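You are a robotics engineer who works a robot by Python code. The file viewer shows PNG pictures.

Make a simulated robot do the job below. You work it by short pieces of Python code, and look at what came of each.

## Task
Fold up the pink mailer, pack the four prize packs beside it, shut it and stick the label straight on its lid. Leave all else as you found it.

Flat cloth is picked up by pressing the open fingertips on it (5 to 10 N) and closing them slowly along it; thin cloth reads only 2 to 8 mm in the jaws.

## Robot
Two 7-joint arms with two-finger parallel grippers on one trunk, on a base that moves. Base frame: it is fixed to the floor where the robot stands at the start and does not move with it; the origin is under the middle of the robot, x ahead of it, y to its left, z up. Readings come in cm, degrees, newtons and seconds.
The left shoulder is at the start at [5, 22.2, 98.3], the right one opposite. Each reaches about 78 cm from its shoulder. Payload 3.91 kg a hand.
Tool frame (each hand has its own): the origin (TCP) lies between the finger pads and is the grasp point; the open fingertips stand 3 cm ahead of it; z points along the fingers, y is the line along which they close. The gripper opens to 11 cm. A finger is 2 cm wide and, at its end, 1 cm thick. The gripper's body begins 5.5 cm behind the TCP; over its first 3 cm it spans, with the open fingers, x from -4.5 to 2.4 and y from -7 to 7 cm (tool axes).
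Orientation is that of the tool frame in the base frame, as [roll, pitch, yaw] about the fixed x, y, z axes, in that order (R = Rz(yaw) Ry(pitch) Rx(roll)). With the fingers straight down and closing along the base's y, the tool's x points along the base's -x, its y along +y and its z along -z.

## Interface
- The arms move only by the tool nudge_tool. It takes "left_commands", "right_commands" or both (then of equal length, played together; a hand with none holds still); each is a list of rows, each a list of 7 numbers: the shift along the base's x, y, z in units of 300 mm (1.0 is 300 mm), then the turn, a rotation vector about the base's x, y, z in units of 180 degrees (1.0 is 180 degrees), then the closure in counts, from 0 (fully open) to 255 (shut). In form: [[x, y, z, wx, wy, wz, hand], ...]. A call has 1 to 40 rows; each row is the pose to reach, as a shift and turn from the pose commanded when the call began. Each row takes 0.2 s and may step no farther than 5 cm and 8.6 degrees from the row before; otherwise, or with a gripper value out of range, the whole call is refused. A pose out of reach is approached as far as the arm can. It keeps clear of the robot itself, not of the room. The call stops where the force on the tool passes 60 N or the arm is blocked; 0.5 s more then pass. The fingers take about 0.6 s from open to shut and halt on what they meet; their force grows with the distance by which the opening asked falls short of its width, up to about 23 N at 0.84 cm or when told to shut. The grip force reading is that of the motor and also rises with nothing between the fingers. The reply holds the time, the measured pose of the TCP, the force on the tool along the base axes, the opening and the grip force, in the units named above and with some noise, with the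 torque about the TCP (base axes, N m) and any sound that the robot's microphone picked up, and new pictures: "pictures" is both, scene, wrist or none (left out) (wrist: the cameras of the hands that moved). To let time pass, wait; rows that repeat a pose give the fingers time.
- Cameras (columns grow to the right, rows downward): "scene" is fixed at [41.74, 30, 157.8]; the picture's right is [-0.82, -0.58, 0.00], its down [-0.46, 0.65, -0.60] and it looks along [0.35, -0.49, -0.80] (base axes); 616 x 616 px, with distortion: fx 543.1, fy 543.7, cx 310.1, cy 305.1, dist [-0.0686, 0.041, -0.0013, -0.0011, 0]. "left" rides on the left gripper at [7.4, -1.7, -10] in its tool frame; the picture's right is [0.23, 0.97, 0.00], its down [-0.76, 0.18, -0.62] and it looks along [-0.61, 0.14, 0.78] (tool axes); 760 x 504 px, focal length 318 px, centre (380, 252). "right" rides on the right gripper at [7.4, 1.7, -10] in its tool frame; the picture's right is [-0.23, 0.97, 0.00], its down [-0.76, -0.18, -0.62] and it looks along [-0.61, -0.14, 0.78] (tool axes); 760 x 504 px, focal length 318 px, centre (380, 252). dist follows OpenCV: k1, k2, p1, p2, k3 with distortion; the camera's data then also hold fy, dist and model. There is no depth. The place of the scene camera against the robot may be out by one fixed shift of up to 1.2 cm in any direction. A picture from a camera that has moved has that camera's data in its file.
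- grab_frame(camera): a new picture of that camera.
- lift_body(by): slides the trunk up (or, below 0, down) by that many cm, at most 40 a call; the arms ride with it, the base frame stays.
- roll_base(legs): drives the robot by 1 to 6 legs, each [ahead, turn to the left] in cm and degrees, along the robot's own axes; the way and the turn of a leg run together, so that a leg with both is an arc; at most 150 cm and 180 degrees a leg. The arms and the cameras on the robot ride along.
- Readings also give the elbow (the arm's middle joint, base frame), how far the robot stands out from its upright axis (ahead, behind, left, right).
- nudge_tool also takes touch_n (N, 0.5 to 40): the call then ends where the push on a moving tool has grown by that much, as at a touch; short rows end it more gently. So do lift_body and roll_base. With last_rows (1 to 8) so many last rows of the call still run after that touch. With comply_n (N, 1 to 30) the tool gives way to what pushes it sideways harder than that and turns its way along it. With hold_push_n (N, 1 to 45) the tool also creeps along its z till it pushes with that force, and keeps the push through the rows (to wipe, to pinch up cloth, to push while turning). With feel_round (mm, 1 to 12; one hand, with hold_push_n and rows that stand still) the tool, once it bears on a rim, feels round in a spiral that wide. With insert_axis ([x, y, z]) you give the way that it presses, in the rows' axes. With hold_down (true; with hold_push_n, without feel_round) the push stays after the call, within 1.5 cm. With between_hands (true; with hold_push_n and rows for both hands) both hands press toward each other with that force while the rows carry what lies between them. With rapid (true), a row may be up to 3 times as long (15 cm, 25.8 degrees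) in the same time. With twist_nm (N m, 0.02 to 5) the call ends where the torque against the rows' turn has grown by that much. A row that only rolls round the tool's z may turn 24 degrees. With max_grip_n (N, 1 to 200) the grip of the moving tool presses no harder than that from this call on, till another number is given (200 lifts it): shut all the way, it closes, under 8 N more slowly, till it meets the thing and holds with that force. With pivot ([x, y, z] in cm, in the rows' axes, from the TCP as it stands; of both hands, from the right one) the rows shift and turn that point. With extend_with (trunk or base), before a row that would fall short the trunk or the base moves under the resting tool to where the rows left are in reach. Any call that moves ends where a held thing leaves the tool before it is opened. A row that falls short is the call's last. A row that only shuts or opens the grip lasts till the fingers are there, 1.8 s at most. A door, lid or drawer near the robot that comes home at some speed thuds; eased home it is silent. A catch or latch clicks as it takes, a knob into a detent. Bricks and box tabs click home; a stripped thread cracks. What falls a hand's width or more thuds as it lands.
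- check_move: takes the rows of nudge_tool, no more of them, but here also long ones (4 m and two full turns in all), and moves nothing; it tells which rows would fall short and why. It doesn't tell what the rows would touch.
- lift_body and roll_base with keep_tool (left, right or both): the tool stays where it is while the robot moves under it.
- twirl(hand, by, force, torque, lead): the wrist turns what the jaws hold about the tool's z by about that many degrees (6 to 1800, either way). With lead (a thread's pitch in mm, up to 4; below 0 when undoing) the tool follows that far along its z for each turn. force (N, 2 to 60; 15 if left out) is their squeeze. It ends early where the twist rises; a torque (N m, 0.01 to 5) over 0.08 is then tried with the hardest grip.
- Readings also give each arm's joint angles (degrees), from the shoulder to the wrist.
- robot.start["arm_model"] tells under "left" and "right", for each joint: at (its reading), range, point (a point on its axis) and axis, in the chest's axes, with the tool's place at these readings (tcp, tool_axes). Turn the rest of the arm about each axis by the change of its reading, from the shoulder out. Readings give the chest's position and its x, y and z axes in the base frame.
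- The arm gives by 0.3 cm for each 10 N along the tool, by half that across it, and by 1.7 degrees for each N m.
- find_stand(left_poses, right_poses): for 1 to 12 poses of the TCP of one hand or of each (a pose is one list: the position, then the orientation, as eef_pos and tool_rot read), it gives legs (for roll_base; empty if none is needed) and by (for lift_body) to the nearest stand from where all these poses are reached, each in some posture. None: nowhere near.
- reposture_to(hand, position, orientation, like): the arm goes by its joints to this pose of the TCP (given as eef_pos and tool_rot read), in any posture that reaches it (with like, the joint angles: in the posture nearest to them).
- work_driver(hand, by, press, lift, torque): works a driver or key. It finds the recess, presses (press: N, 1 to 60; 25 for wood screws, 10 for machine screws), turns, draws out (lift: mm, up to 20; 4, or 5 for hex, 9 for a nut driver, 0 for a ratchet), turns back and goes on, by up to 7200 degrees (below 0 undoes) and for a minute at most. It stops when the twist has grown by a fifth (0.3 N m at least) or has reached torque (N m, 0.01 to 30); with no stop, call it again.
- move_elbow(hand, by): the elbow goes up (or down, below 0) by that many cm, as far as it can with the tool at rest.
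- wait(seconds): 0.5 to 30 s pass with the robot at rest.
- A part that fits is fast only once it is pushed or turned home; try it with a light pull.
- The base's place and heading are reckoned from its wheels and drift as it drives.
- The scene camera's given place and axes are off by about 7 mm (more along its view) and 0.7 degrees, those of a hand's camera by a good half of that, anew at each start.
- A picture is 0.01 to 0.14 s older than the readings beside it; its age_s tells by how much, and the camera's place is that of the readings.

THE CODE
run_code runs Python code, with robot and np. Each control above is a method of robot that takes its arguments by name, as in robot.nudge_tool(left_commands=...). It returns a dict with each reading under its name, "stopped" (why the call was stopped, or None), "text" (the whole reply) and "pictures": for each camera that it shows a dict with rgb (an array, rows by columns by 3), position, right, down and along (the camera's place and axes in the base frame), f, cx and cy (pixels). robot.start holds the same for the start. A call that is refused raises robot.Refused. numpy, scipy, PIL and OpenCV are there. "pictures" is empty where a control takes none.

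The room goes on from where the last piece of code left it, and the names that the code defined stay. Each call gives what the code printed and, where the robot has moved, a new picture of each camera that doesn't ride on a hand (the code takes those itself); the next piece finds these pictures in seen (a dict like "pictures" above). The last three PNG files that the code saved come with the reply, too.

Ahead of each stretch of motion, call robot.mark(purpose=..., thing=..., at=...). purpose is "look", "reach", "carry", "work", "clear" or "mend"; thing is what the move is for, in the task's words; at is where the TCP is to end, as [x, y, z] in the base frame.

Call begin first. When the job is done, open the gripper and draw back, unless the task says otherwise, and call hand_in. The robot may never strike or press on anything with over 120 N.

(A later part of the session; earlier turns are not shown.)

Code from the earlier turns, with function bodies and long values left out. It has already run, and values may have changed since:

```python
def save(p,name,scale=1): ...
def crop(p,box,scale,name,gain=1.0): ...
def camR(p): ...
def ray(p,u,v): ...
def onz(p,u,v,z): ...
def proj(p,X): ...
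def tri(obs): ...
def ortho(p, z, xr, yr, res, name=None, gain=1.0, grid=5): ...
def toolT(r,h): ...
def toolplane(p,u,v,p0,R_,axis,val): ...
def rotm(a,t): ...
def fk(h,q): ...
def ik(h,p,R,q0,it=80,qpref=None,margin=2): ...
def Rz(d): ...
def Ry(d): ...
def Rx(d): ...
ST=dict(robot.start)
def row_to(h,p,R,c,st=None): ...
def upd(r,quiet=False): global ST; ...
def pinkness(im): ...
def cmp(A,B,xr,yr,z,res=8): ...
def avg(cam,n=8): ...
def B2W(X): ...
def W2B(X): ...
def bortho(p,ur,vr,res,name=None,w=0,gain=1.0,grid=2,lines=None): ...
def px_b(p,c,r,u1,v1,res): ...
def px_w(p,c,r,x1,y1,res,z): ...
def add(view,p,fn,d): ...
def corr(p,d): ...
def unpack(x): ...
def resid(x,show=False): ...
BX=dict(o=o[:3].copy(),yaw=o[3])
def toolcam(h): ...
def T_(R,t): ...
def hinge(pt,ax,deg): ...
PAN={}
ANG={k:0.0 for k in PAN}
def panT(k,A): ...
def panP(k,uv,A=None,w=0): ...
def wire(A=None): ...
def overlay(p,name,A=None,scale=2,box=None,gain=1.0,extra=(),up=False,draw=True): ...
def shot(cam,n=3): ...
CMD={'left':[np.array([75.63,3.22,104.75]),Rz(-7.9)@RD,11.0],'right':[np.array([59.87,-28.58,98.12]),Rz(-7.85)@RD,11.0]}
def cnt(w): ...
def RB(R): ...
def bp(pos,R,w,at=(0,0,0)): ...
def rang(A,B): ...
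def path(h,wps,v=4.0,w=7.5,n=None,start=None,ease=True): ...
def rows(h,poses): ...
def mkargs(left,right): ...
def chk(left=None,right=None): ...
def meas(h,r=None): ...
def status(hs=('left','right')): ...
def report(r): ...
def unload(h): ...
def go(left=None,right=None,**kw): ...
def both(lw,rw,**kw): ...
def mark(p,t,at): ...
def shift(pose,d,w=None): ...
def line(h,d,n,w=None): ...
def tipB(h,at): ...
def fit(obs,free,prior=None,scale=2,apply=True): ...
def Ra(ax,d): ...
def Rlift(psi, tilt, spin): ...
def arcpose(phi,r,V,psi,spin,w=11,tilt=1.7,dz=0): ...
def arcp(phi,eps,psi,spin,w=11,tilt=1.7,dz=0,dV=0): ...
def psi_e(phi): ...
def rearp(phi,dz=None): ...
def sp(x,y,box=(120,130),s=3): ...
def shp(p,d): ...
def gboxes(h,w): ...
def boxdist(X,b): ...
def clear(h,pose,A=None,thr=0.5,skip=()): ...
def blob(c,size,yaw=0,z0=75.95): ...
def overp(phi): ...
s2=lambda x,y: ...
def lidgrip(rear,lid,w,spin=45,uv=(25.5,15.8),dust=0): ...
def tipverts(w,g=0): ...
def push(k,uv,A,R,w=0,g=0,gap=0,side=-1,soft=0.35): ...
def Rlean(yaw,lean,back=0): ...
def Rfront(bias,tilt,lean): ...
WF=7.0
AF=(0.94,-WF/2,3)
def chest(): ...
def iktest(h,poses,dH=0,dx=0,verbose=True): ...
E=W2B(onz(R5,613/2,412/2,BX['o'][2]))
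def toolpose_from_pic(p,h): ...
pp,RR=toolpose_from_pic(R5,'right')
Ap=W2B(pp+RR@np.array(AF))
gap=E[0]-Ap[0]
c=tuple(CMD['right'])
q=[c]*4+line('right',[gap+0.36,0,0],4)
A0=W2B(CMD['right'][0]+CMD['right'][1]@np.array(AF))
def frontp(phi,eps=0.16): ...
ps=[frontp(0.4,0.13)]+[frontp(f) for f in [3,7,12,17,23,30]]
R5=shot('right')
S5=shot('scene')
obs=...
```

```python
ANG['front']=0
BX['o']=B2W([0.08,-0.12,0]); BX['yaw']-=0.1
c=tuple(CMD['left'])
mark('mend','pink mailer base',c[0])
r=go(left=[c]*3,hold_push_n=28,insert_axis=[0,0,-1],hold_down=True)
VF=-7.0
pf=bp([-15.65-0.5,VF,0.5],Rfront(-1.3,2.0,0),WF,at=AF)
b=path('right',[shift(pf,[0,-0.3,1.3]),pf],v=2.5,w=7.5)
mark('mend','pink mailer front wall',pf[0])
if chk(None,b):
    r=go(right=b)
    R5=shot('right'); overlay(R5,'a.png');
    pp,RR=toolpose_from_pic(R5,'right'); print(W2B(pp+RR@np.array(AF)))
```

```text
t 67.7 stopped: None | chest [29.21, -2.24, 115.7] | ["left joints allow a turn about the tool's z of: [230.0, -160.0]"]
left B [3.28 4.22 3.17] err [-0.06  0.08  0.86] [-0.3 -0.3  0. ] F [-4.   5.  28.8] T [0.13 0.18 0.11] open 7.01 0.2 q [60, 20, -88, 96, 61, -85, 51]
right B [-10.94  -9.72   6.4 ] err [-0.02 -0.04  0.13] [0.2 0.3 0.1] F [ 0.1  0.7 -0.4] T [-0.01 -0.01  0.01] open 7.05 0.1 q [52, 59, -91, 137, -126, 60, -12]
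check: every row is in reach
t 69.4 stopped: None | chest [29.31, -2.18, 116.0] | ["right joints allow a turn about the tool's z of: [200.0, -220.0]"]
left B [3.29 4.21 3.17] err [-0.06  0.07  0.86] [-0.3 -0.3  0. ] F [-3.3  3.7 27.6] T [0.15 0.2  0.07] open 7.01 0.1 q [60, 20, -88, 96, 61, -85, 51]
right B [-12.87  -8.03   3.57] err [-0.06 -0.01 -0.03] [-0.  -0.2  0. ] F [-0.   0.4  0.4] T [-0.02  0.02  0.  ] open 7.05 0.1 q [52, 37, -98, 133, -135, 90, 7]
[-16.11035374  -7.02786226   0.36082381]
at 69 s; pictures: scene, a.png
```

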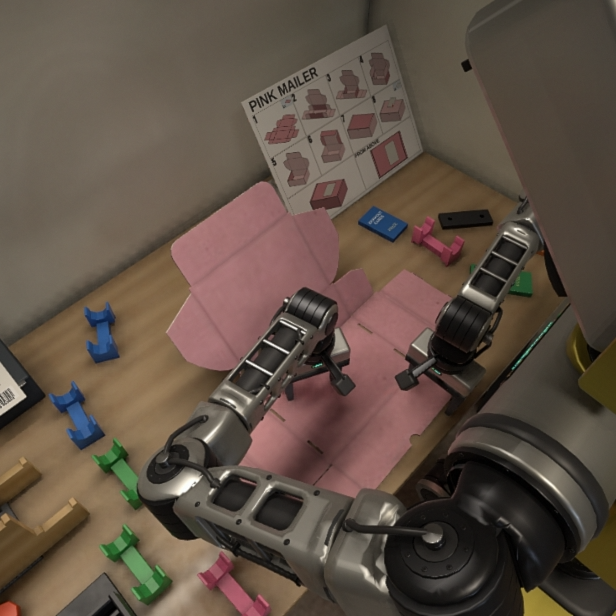

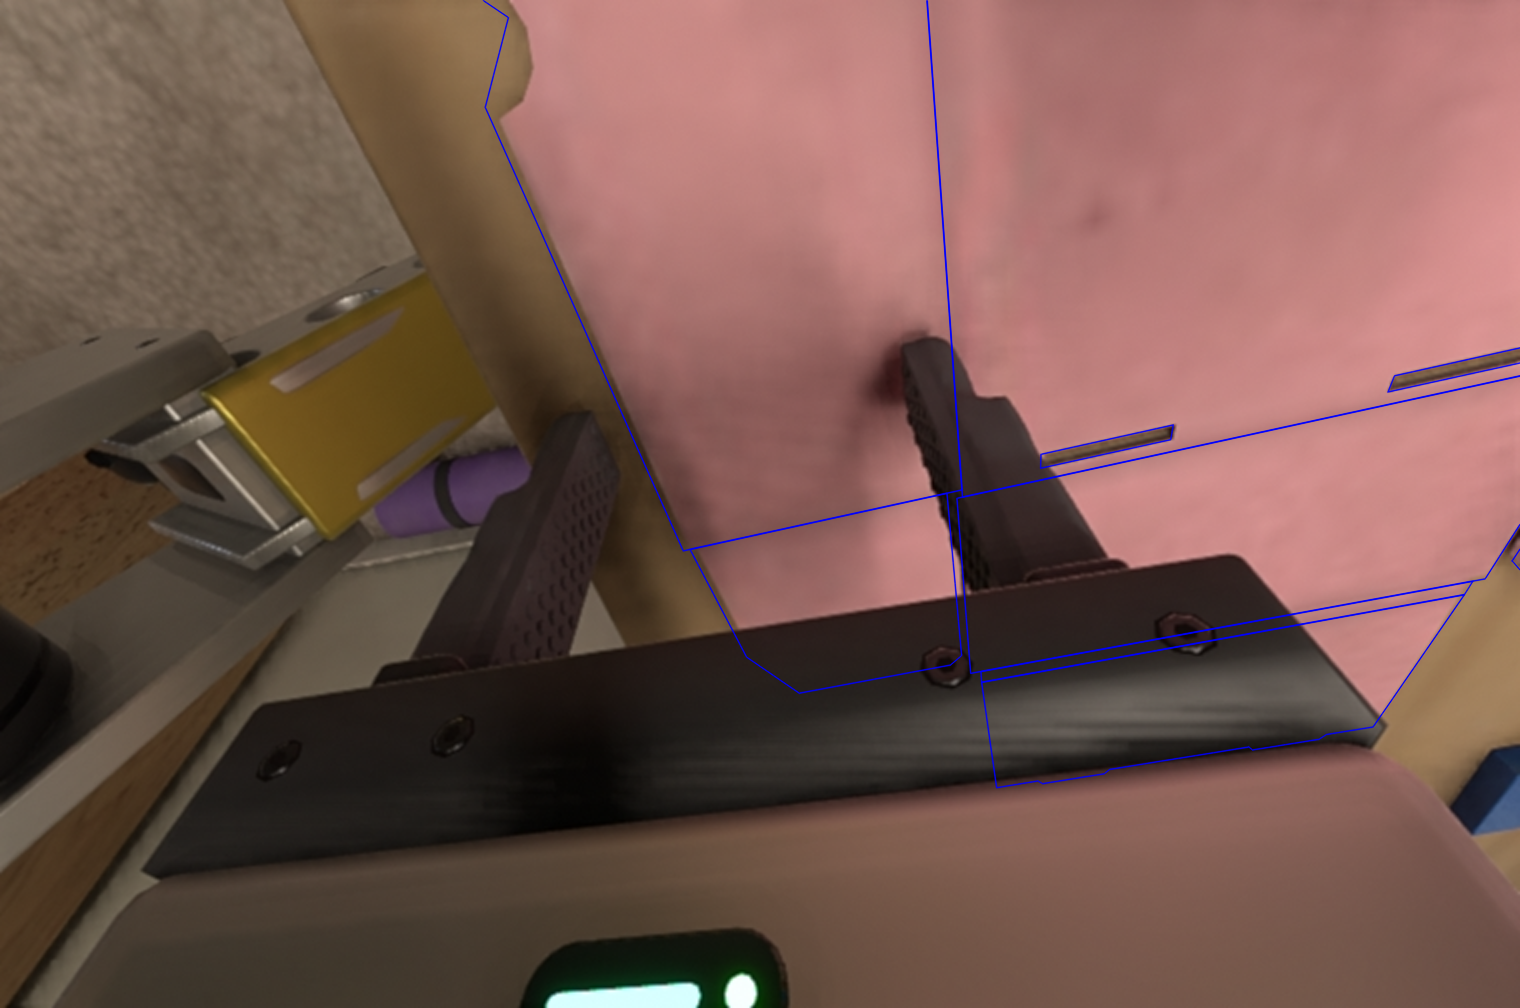

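```python
c=tuple(CMD['right'])
q=[c]*3+line('right',[0.65+0.45,0,0],4)
r=go(right=q+[q[-1]]*1,hold_push_n=3,insert_axis=[0,0,-1])
print('A',tipB('right',AF).round(2))
A0=W2B(CMD['right'][0]+CMD['right'][1]@np.array(AF)); print(A0)
def Wd(v): return [float(x) for x in Rz(BX['yaw'])@np.array(v,float)]
def frontp(phi,eps=0.0):
    HUf=A0[0]+7.72
    r=7.72-eps
    lean=np.interp(phi,[1,4,22,100,160],[0,2,22,25,30]); bias=np.interp(phi,[5,25,70],[-1.3,1.5,0])
    if phi<=90:
        dz=-np.interp(phi,[58,72,90],[0,0.4,1.3]); pos=[HUf-r*np.cos(np.radians(phi))-np.interp(phi,[40,90],[0,0.25]),A0[1],A0[2]+r*np.sin(np.radians(phi))+dz]
        return bp(pos,Rfront(bias,2.0,lean),WF,at=AF)
    w=np.interp(phi,[90,130],[WF,4.5])
    return push('front',(-13.5,A0[1]-1.6),dict(ANG,front=phi),Rfront(0,2.0,lean),w=w,g=-1,soft=0.05)
ps=[frontp(0,0.05),frontp(0.4,0.08)]+[frontp(f,0.08) for f in [1.5,4,7,10,13]]
mark('work','pink mailer front wall',frontp(162)[0])
r=go(right=ps,hold_push_n=7,insert_axis=Wd([1,0,0]))
print('A',tipB('right',AF).round(2))
ANG['front']=13
R5=shot('right'); overlay(R5,'a.png'); overlay(R5,'b.png',scale=8,box=(240,160,380,290),draw=False,gain=1.4);
```

```text
t 71.2 stopped: None | chest [29.18, -2.23, 115.79] | ["right joints allow a turn about the tool's z of: [200.0, -210.0]"]
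left B [3.29 4.21 3.17] err [-0.06  0.07  0.86] [-0.4 -0.4  0. ] F [-1.6  4.2 27.4] T [0.12 0.25 0.1 ] open 7.01 0.0 q [60, 20, -88, 96, 61, -85, 51]
right B [-12.11  -7.98   3.07] err [-0.12 -0.03  0.15] [0.  0.2 0.1] F [-7.8 -2.2  5. ] T [-0.09 -0.04 -0.03] open 7.09 0.7 q [52, 37, -97, 131, -134, 88, 6]
A [-15.5   -6.97  -0.04]
[-15.36393583  -6.93451369  -0.20424755]
t 73.0 stopped: None | chest [29.25, -2.25, 115.82] | ["right joints allow a turn about the tool's z of: [230.0, -210.0]"]
left B [3.33 4.2  3.17] err [-0.02  0.05  0.86] [-0.2 -0.3  0.1] F [-2.8  3.7 26.8] T [0.15 0.13 0.19] open 7.01 0.1 q [60, 20, -88, 96, 61, -85, 51]
right B [-11.45  -8.59   4.45] err [0. 0. 0.] [0.  0.2 0.2] F [ 0.7 -0.5 -0.5] T [-0.01 -0.03  0.  ] open 7.06 0.1 q [52, 48, -94, 135, -132, 74, -3]
A [-14.85  -7.03   1.6 ]
at 73 s; pictures: scene, a.png, b.png
```

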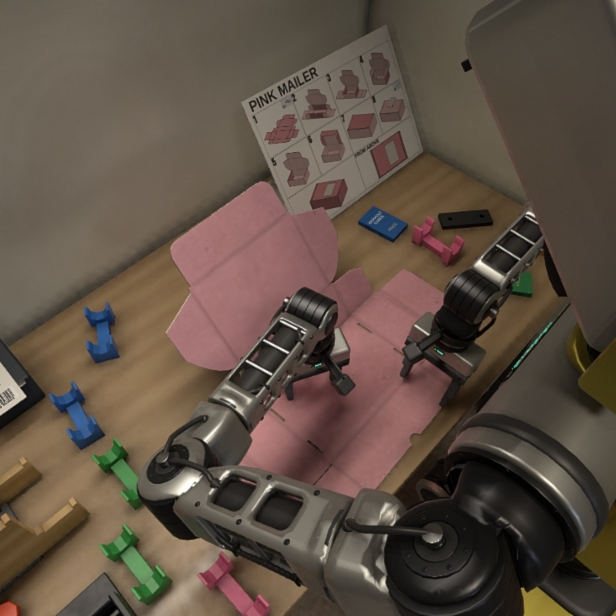

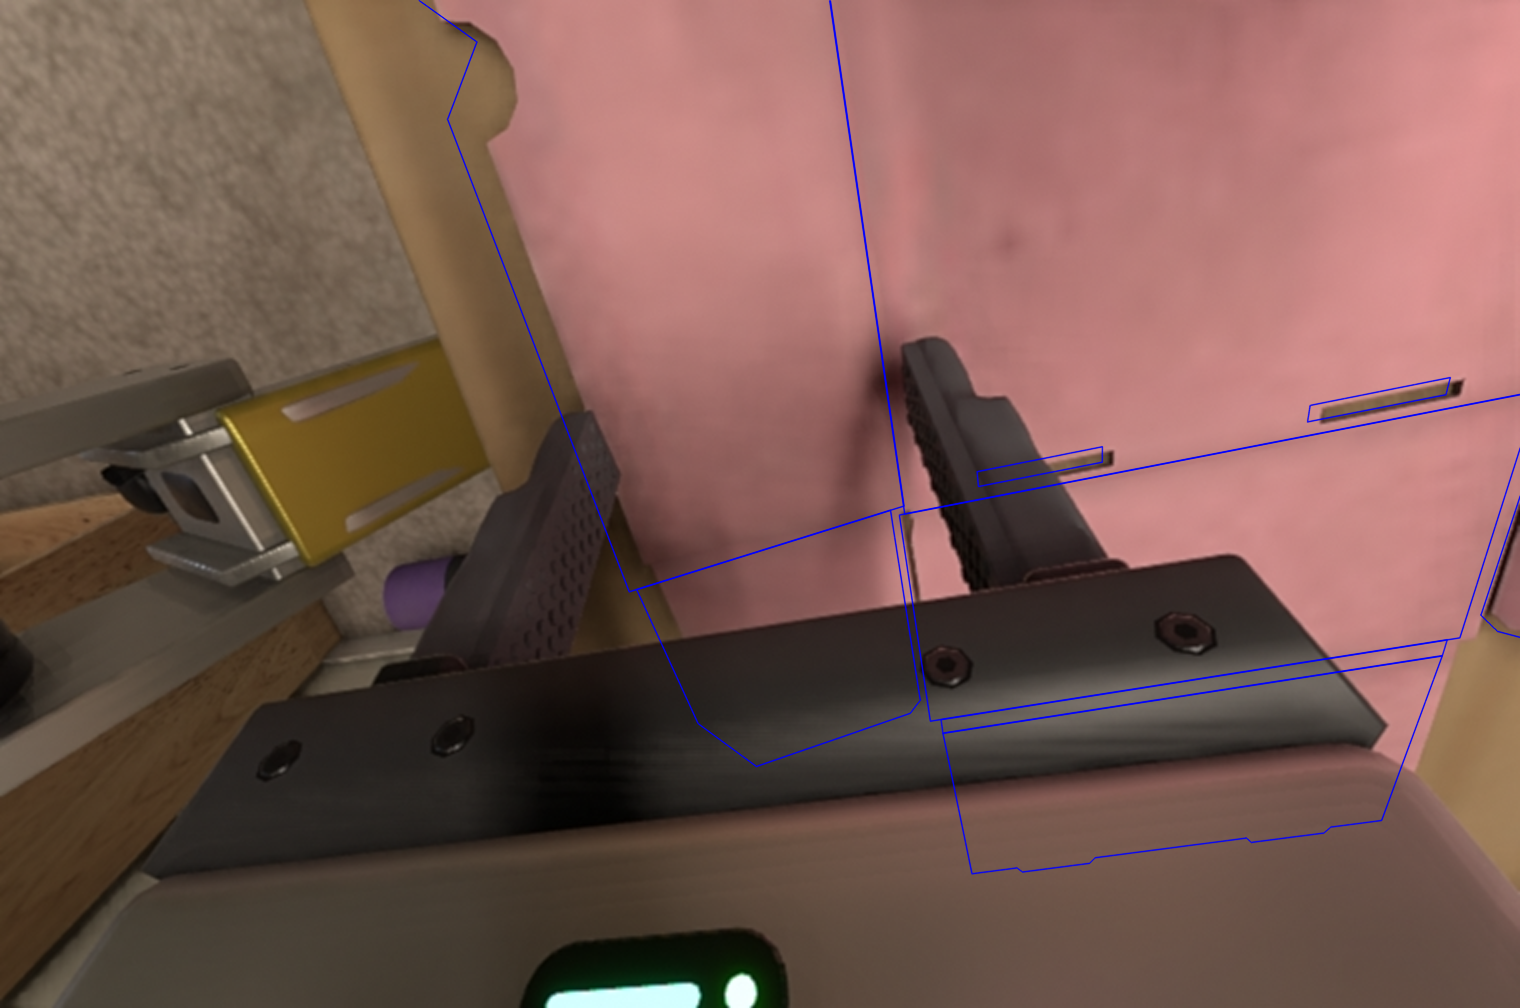

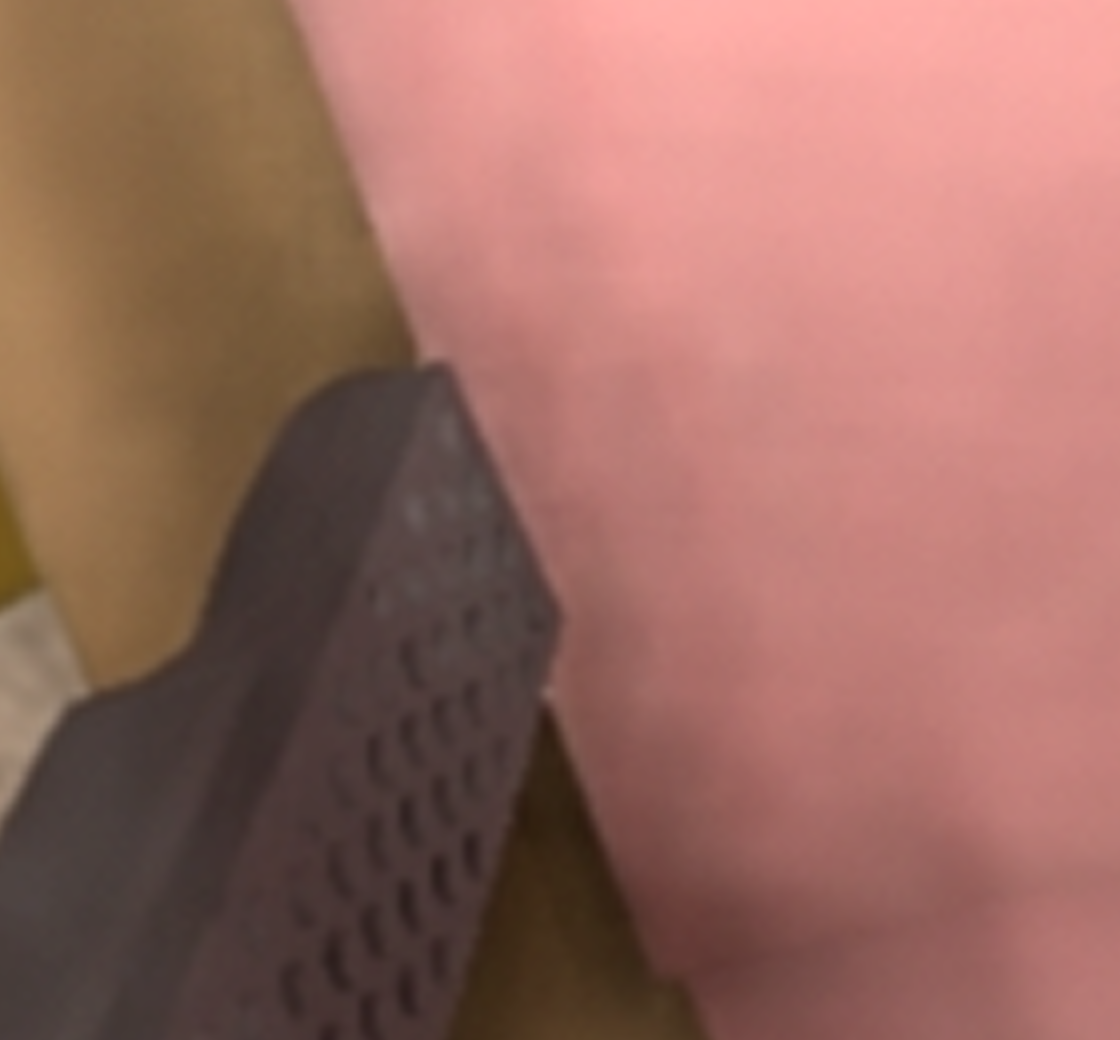

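```python
ANG['front']=1
obs=[(R5,'base',(4.17,-11.7),(1391,402)),(R5,'base',(-4.9,-5.71),(1008,242)),(R5,'base',(-8.0,-12.05),(908,514)),(R5,'base',(-2.55,-11.45),(1112,451)),
(R5,'front',(-15.65,-1.05),(488,145)),(R5,'front',(-15.65,1.05),(440,22)),(R5,'front',(-15.65,-12.05),(640,565))]
fit(obs,['u','v','yaw','front'])
ANG['front']=0
WF=9.5; AF=(0.94,-WF/2,3); VF=-7.2
pf=bp([-15.55-0.45,VF,0.45],Rfront(-0.6,1.6,0),WF,at=AF)
b=path('right',[pf],v=2.5,w=6)
mark('mend','pink mailer front wall',pf[0])
BFc=(-0.94,-WF/2,3)
test=[bp([-15.5,VF-1.88,z],Rfront(0.5,1.6,l),WF,at=BFc) for l,z in [(10,0),(20,0.1),(28,0.3),(28,2),(28,4)]]
if chk(None,b+test):
    r=go(right=b)
    c=tuple(CMD['right'])
    r=go(right=[c]*4,hold_push_n=2,insert_axis=[0,0,-1])
    R5=shot('right'); overlay(R5,'a.png');
    pp,RR=toolpose_from_pic(R5,'right'); print(W2B(pp+RR@np.array(AF)))
```

```text
fit {'u': 0.17, 'v': -0.14, 'yaw': 0.47, 'front': 0.95} res [-1.7, 0.1, -0.3, 0.6, 0.3, -1.4, 0.2, -0.6, -1.1, -2.1, 1.0, 0.8, 2.4, 0.8]
check: every row is in reach
t 74.3 stopped: None | chest [29.25, -2.24, 115.82] | ["right joints allow a turn about the tool's z of: [210.0, -210.0]"]
left B [3.19 4.31 3.17] err [-0.02  0.05  0.86] [-0.2 -0.3  0.1] F [-4.   4.5 28.1] T [0.14 0.21 0.14] open 7.01 0.0 q [60, 20, -88, 96, 61, -85, 51]
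right B [-11.27  -8.29   3.59] err [ 0.04 -0.05  0.  ] [ 0. -0. -0.] F [-0.3 -0.1  0.1] T [ 0.01 -0.02  0.02] open 9.45 0.0 q [53, 38, -96, 130, -132, 88, 3]
t 75.4 stopped: None | chest [29.25, -2.24, 115.82] | ["right joints allow a turn about the tool's z of: [210.0, -210.0]"]
left B [3.19 4.31 3.17] err [-0.02  0.05  0.86] [-0.2 -0.3  0.1] F [-3.9  4.8 27.7] T [0.13 0.2  0.17] open 7.01 0.0 q [60, 20, -88, 96, 61, -85, 51]
right B [-11.42  -8.15   3.28] err [0. 0. 0.] [ 0. -0. -0.] F [ 0.1 -0.1 -0.5] T [ 0.   -0.01 -0.01] open 9.45 0.0 q [53, 38, -96, 130, -132, 87, 3]
[-15.99010147  -7.31494738   0.19553858]
at 75 s; pictures: scene, a.png
```

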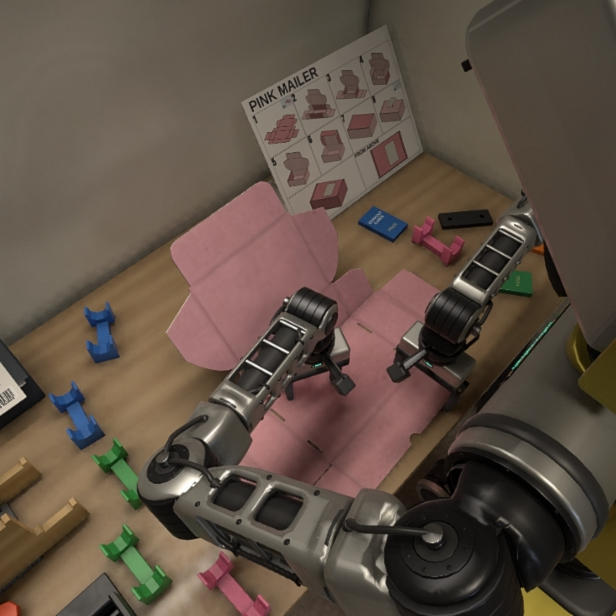

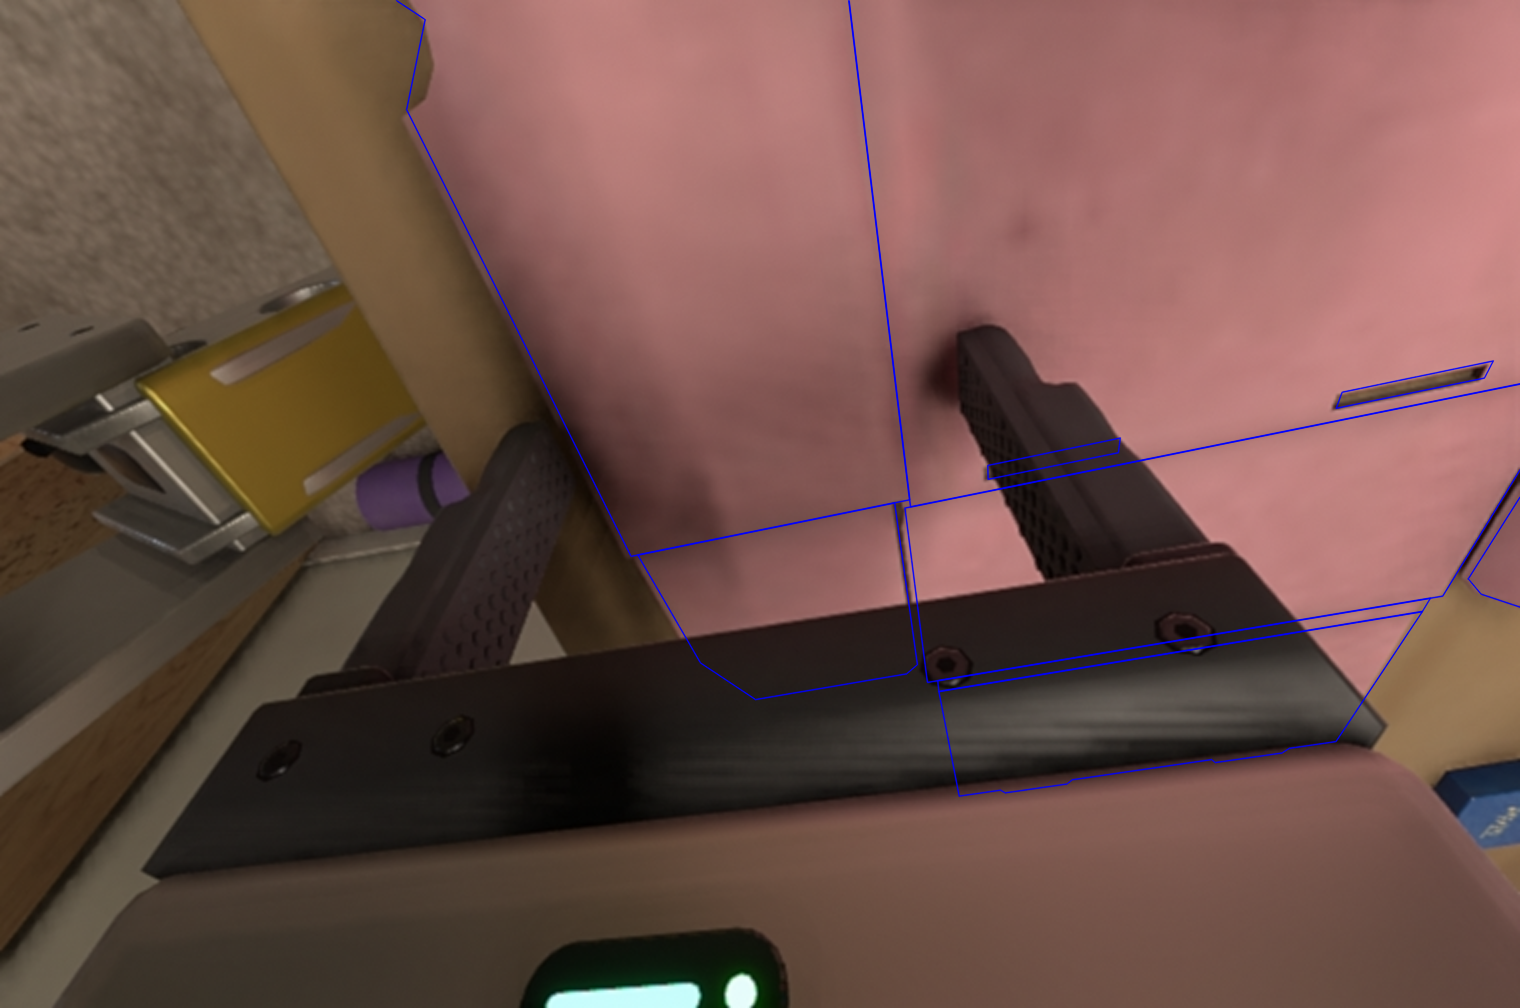

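```python
import inspect
print(BX, ANG)
for h in ('left','right'):
    print(h, CMD[h][0], CMD[h][2], W2B(CMD[h][0]))
```

```text
{'o': array([64.01625053, -8.53737663, 76.08033797]), 'yaw': np.float64(-5.158388019173324)} {'base': 0.0, 'rear': np.float64(52.64753899670303), 'front': 0, 'lid': np.float64(-3.4761242487436332), 'tuck': 0.0, 'dustL': np.float64(4.208180748541267), 'erL': np.float64(150.15154327116753), 'efL': 0.0, 'outL': 0.0, 'topL': 0.0, 'inL': 0.0, 'dustR': 0.0, 'erR': 0.0, 'efR': 0.0, 'outR': 0.0, 'topR': 0.0, 'inR': 0.0}
left [67.59458192 -4.58331516 78.38533636] 7.0 [3.20833219 4.25977255 2.30499839]
right [ 51.91 -15.63  79.36] 9.5 [-11.41952706  -8.15236222   3.27966203]
at 75 s; pictures: none, as the robot has not moved
```

```python
ps=shot('scene'); pl=shot('left'); pr=shot('right')
overlay(ps,'s.png',scale=2,gain=1.1)
overlay(pl,'l.png',scale=2,gain=1.2)
overlay(pr,'r.png',scale=2,gain=1.2)
print(PAN); print(A0)
```

```text
{'base': (None, None, None, [(7.85, 12.3), (7.85, -12.3), (-7.85, -12.3), (-7.85, 12.3)]), 'rear': ('base', (7.85, 0), (0, -1, 0), [(7.85, 12.05), (15.65, 12.05), (15.65, -12.05), (7.85, -12.05)]), 'front': ('base', (-7.85, 0), (0, 1, 0), [(-7.85, 12.05), (-15.65, 12.05), (-15.65, 1.05), (-14.65, 0), (-15.65, -1.05), (-15.65, -12.05), (-7.85, -12.05)]), 'lid': ('rear', (15.65, 0), (0, -1, 0), [(15.65, 11.25), (31.05, 11.25), (31.05, -11.25), (15.65, -11.25)]), 'tuck': ('lid', (31.05, 0), (0, -1, 0), [(31.05, 10.7), (36.3, 10.7), (37.7, 10.1), (38.3, 8.7), (38.3, -8.7), (37.7, -10.1), (36.3, -10.7), (31.05, -10.7)]), 'dustL': ('lid', (0, 11.25), (1, 0, 0), [(30.4, 11.25), (28.07, 18.08), (22.5, 18.1), (19.2, 16.0), (17.9, 14.9), (16.5, 13.2), (15.95, 11.25)]), 'erL': ('rear', (0, 12.05), (1, 0, 0), [(8.25, 12.05), (8.25, 19.1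), (8.65, 19.5), (13.9, 19.5), (15.15, 17.07), (15.45, 12.05)]), 'efL': ('front', (0, 12.05), (1, 0, 0), [(-8.25, 12.05), (-8.25, 19.1), (-8.65, 19.5), (-13.9, 19.5), (-15.15, 17.07), (-15.45, 12.05)]), 'outL': ('base', (0, 12.3), (1, 0, 0), [(8, 12.3), (8, 20.17), (-8, 20.17), (-8, 12.3)]), 'topL': ('outL', (0, 20.17), (1, 0, 0), [(7.65, 20.17), (7.65, 20.8), (-7.65, 20.8), (-7.65, 20.17)]), 'inL': ('topL', (0, 20.8), (1, 0, 0), [(7.65, 20.8), (7.3, 28.41), (5.6, 28.41), (5.4, 28.7), (2.9, 28.7), (2.7, 28.41), (-2.7, 28.41), (-2.9, 28.7), (-5.4, 28.7), (-5.6, 28.41), (-7.3, 28.41), (-7.65, 20.8)]), 'dustR': ('lid', (0, -11.25), (-1, 0, 0), [(30.4, -11.25), (28.07, -18.08), (22.5, -18.1), (19.2, -16.0), (17.9, -14.9), (16.5, -13.2), (15.95, -11.25)]), 'erR': ('rear', (0, -12.05), (-1, 0, 0), [(8.25, -12.05), (8.25, -19.1), (8.65, -19.5), (13.9, -19.5), (15.15, -17.07), (15.45, -12.05)]), 'efR': ('front', (0, -12.05), (-1, 0, 0), [(-8.25, -12.05), (-8.25, -19.1), (-8.65, -19.5), (-13.9, -19.5), (-15.15, -17.07), (-15.45, -12.05)]), 'outR': ('base', (0, -12.3), (-1, 0, 0), [(8, -12.3), (8, -20.17), (-8, -20.17), (-8, -12.3)]), 'topR': ('outR', (0, -20.17), (-1, 0, 0), [(7.65, -20.17), (7.65, -20.8), (-7.65, -20.8), (-7.65, -20.17)]), 'inR': ('topR', (0, -20.8), (-1, 0, 0), [(7.65, -20.8), (7.3, -28.41), (5.6, -28.41), (5.4, -28.7), (2.9, -28.7), (2.7, -28.41), (-2.7, -28.41), (-2.9, -28.7), (-5.4, -28.7), (-5.6, -28.41), (-7.3, -28.41), (-7.65, -20.8)])}
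[-15.36393583  -6.93451369  -0.20424755]
at 75 s; pictures: s.png, l.png, r.png
```

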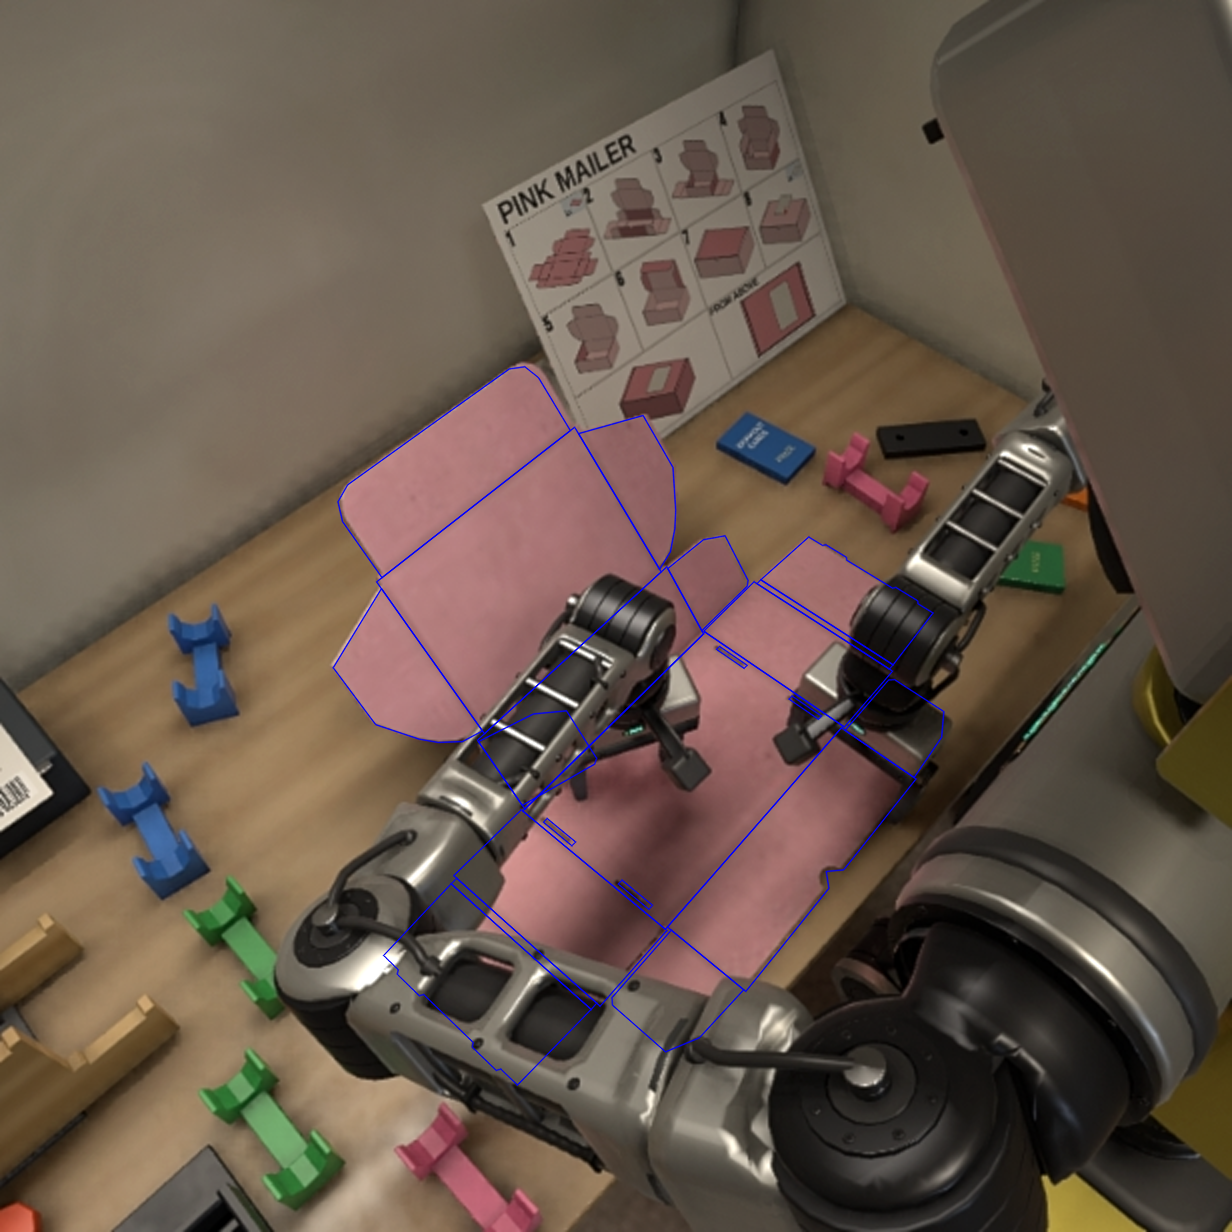

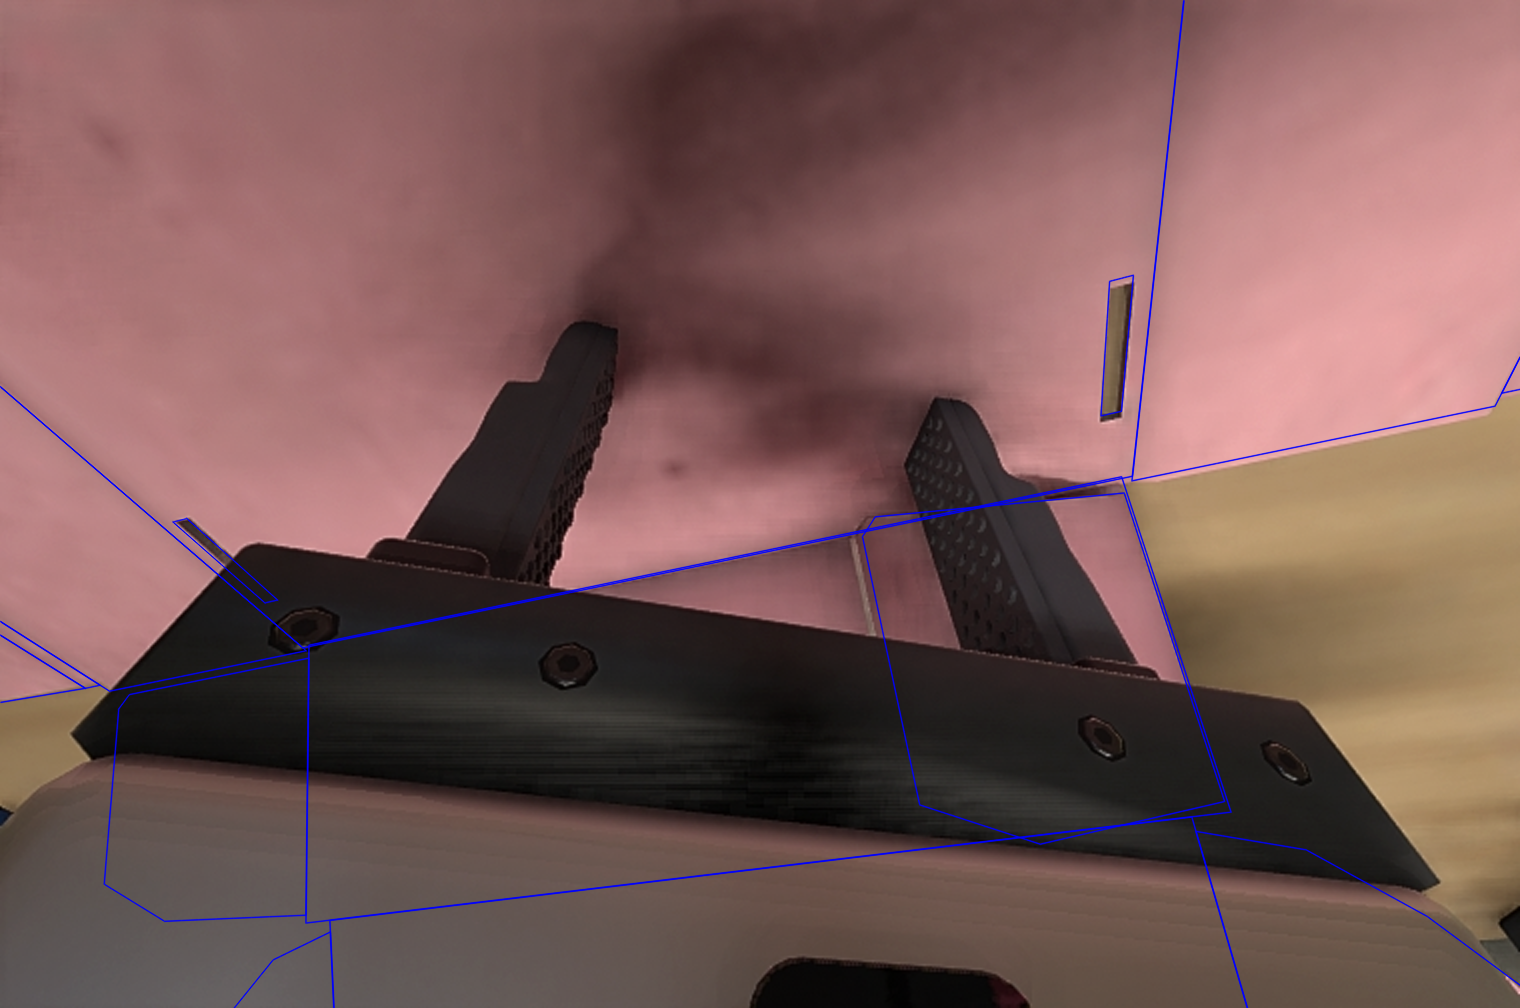

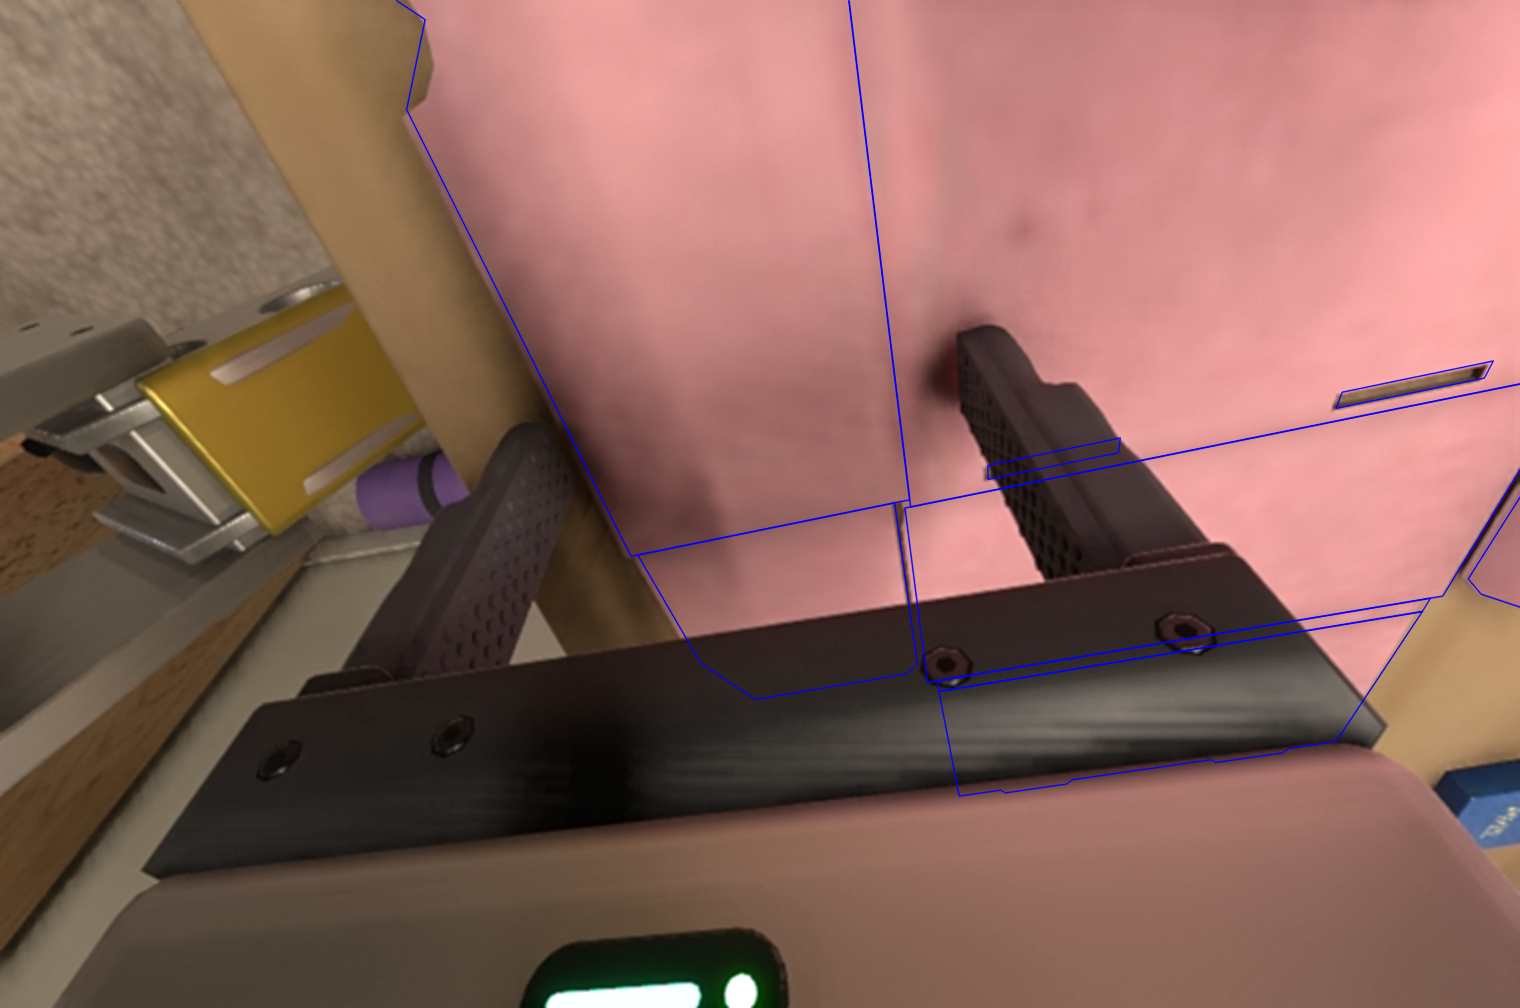

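```python
a=tipB('right',AF); print('A now',a.round(2), 'cmd', W2B(CMD['right'][0]+CMD['right'][1]@np.array(AF)).round(2))
ac=W2B(CMD['right'][0]+CMD['right'][1]@np.array(AF))
R1=Rfront(-0.6,2.3,0)
p1=bp([ac[0]+0.05,ac[1],-0.06],R1,WF,at=AF)
mark('work','front wall of the mailer',p1[0])
r=go(right=path('right',[p1],n=2,ease=False)+[p1,p1])
print(tipB('right',AF).round(2))
```

```text
A now [-16.07  -7.16   0.15] cmd [-16.07  -7.16   0.15]
t 76.3 stopped: None | chest [29.25, -2.24, 115.82] | ["right joints allow a turn about the tool's z of: [210.0, -210.0]"]
left B [3.19 4.3  3.17] err [-0.02  0.04  0.86] [-0.2 -0.3  0.1] F [-4.5  4.9 28.6] T [0.13 0.22 0.17] open 7.01 0.1 q [60, 20, -88, 96, 61, -85, 51]
right B [-11.23  -8.23   3.11] err [ 0.18 -0.07 -0.02] [-0.1  0.2  0.1] F [-0.2 -1.3  2.1] T [-0.01  0.12  0.06] open 9.44 0.0 q [53, 38, -97, 130, -133, 88, 3]
[-15.86  -7.25  -0.06]
at 76 s; pictures: scene
```

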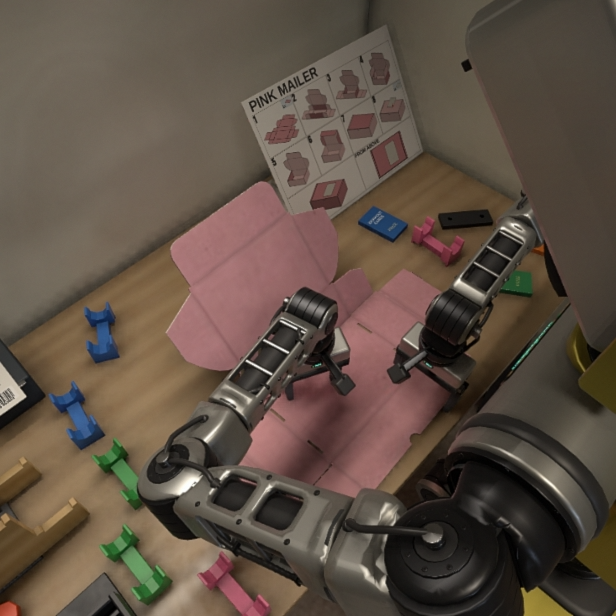

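```python
c=CMD['right']; p2=(c[0].copy(),c[1],7.0)
r=go(right=[p2,p2,p2],max_grip_n=5)
w=ST['right_opening']; print(w, tipB('right',(0.94,-w/2,3)).round(2))
pr=shot('right'); overlay(pr,'r.png',scale=3,gain=1.4,box=(100,0,560,340))
```

```text
t 81.9 stopped: None | chest [29.21, -2.24, 115.82] | ["right joints allow a turn about the tool's z of: [210.0, -210.0]"]
left B [3.13 4.35 3.26] err [-0.08  0.09  0.95] [-0.3 -0.4  0.1] F [-2.2  3.9 27.4] T [0.12 0.19 0.17] open 7.01 0.1 q [60, 20, -88, 96, 61, -85, 51]
right B [-11.58  -8.27   3.  ] err [-0.17 -0.12 -0.13] [-0.1  0.7  0.4] F [-6.6 -0.9  2.4] T [0.01 0.13 0.  ] open 8.17 3.7 q [53, 38, -97, 130, -133, 88, 3]
8.17 [-15.58  -7.32  -0.12]
at 82 s; pictures: scene, r.png
```

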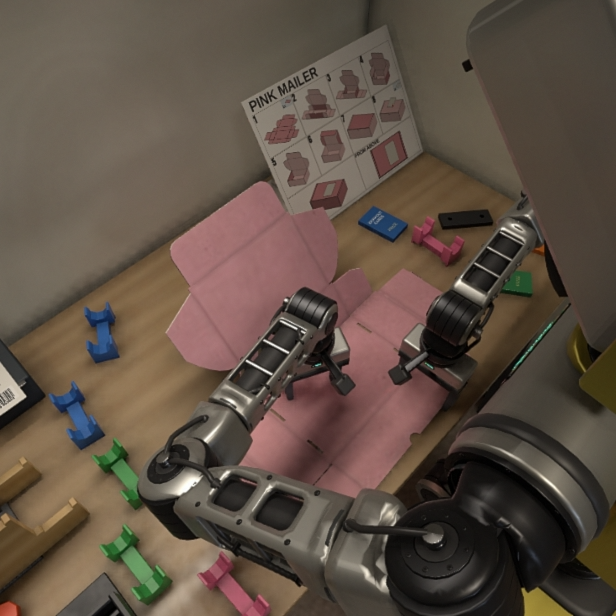

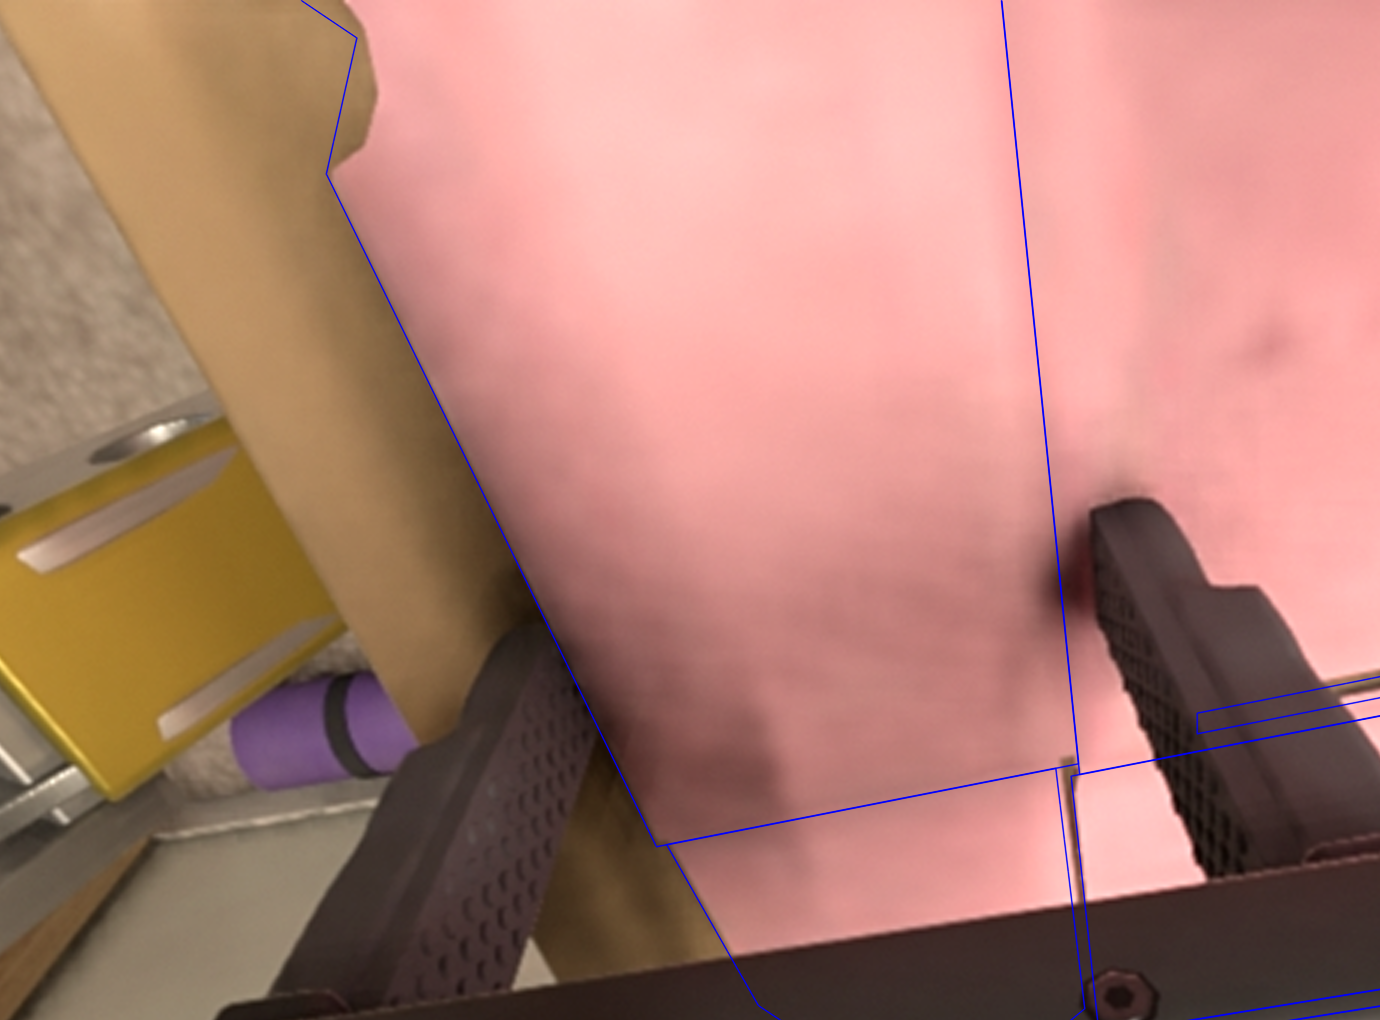

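```python
W2=8.17; AF2=(0.94,-W2/2,3)
c=CMD['right']; a0=W2B(c[0]+c[1]@np.array(AF2)); print(a0)
def fa(z,lean,bias,tilt=2.3):
    phi=np.arcsin(z/7.8)
    return bp([a0[0]+7.8*(1-np.cos(phi)),a0[1],a0[2]+z],Rfront(bias,tilt,lean),7.0,at=AF2)
wp=[fa(0.12,2,-2.2),fa(0.35,7,-2.4),fa(0.62,13,-2.2),fa(0.95,19,-1.6),fa(1.4,23,-0.6),fa(2.0,24,0.5),fa(2.7,24,1.2),fa(3.4,24,1.5),fa(3.9,24,1.5)]
if chk(right=wp):
    r=go(right=wp)
    w=ST['right_opening']; print(w, tipB('right',(0.94,-w/2,3)).round(2))
    pr=shot('right'); overlay(pr,'r.png',A=dict(ANG,front=30),scale=2,gain=1.3)
```

```text
[-15.35938312  -7.17052748  -0.03331236]
check: every row is in reach
t 86.9 stopped: None | chest [29.26, -2.25, 115.82] | ["right joints allow a turn about the tool's z of: [240.0, -190.0]"]
left B [3.17 4.33 3.12] err [-0.04  0.07  0.81] [-0.3 -0.4  0.2] F [-1.5  2.2 27.1] T [0.13 0.15 0.25] open 6.97 0.0 q [60, 20, -88, 96, 61, -85, 51]
right B [-10.31  -9.25   6.4 ] err [-0.   -0.02  0.01] [-0.2  0.1  0.1] F [-0.  -0.6 -0.3] T [ 0.01 -0.02 -0.04] open 7.16 0.0 q [52, 58, -91, 135, -123, 58, -16]
7.16 [-13.83  -7.22   3.91]
at 87 s; pictures: scene, r.png
```

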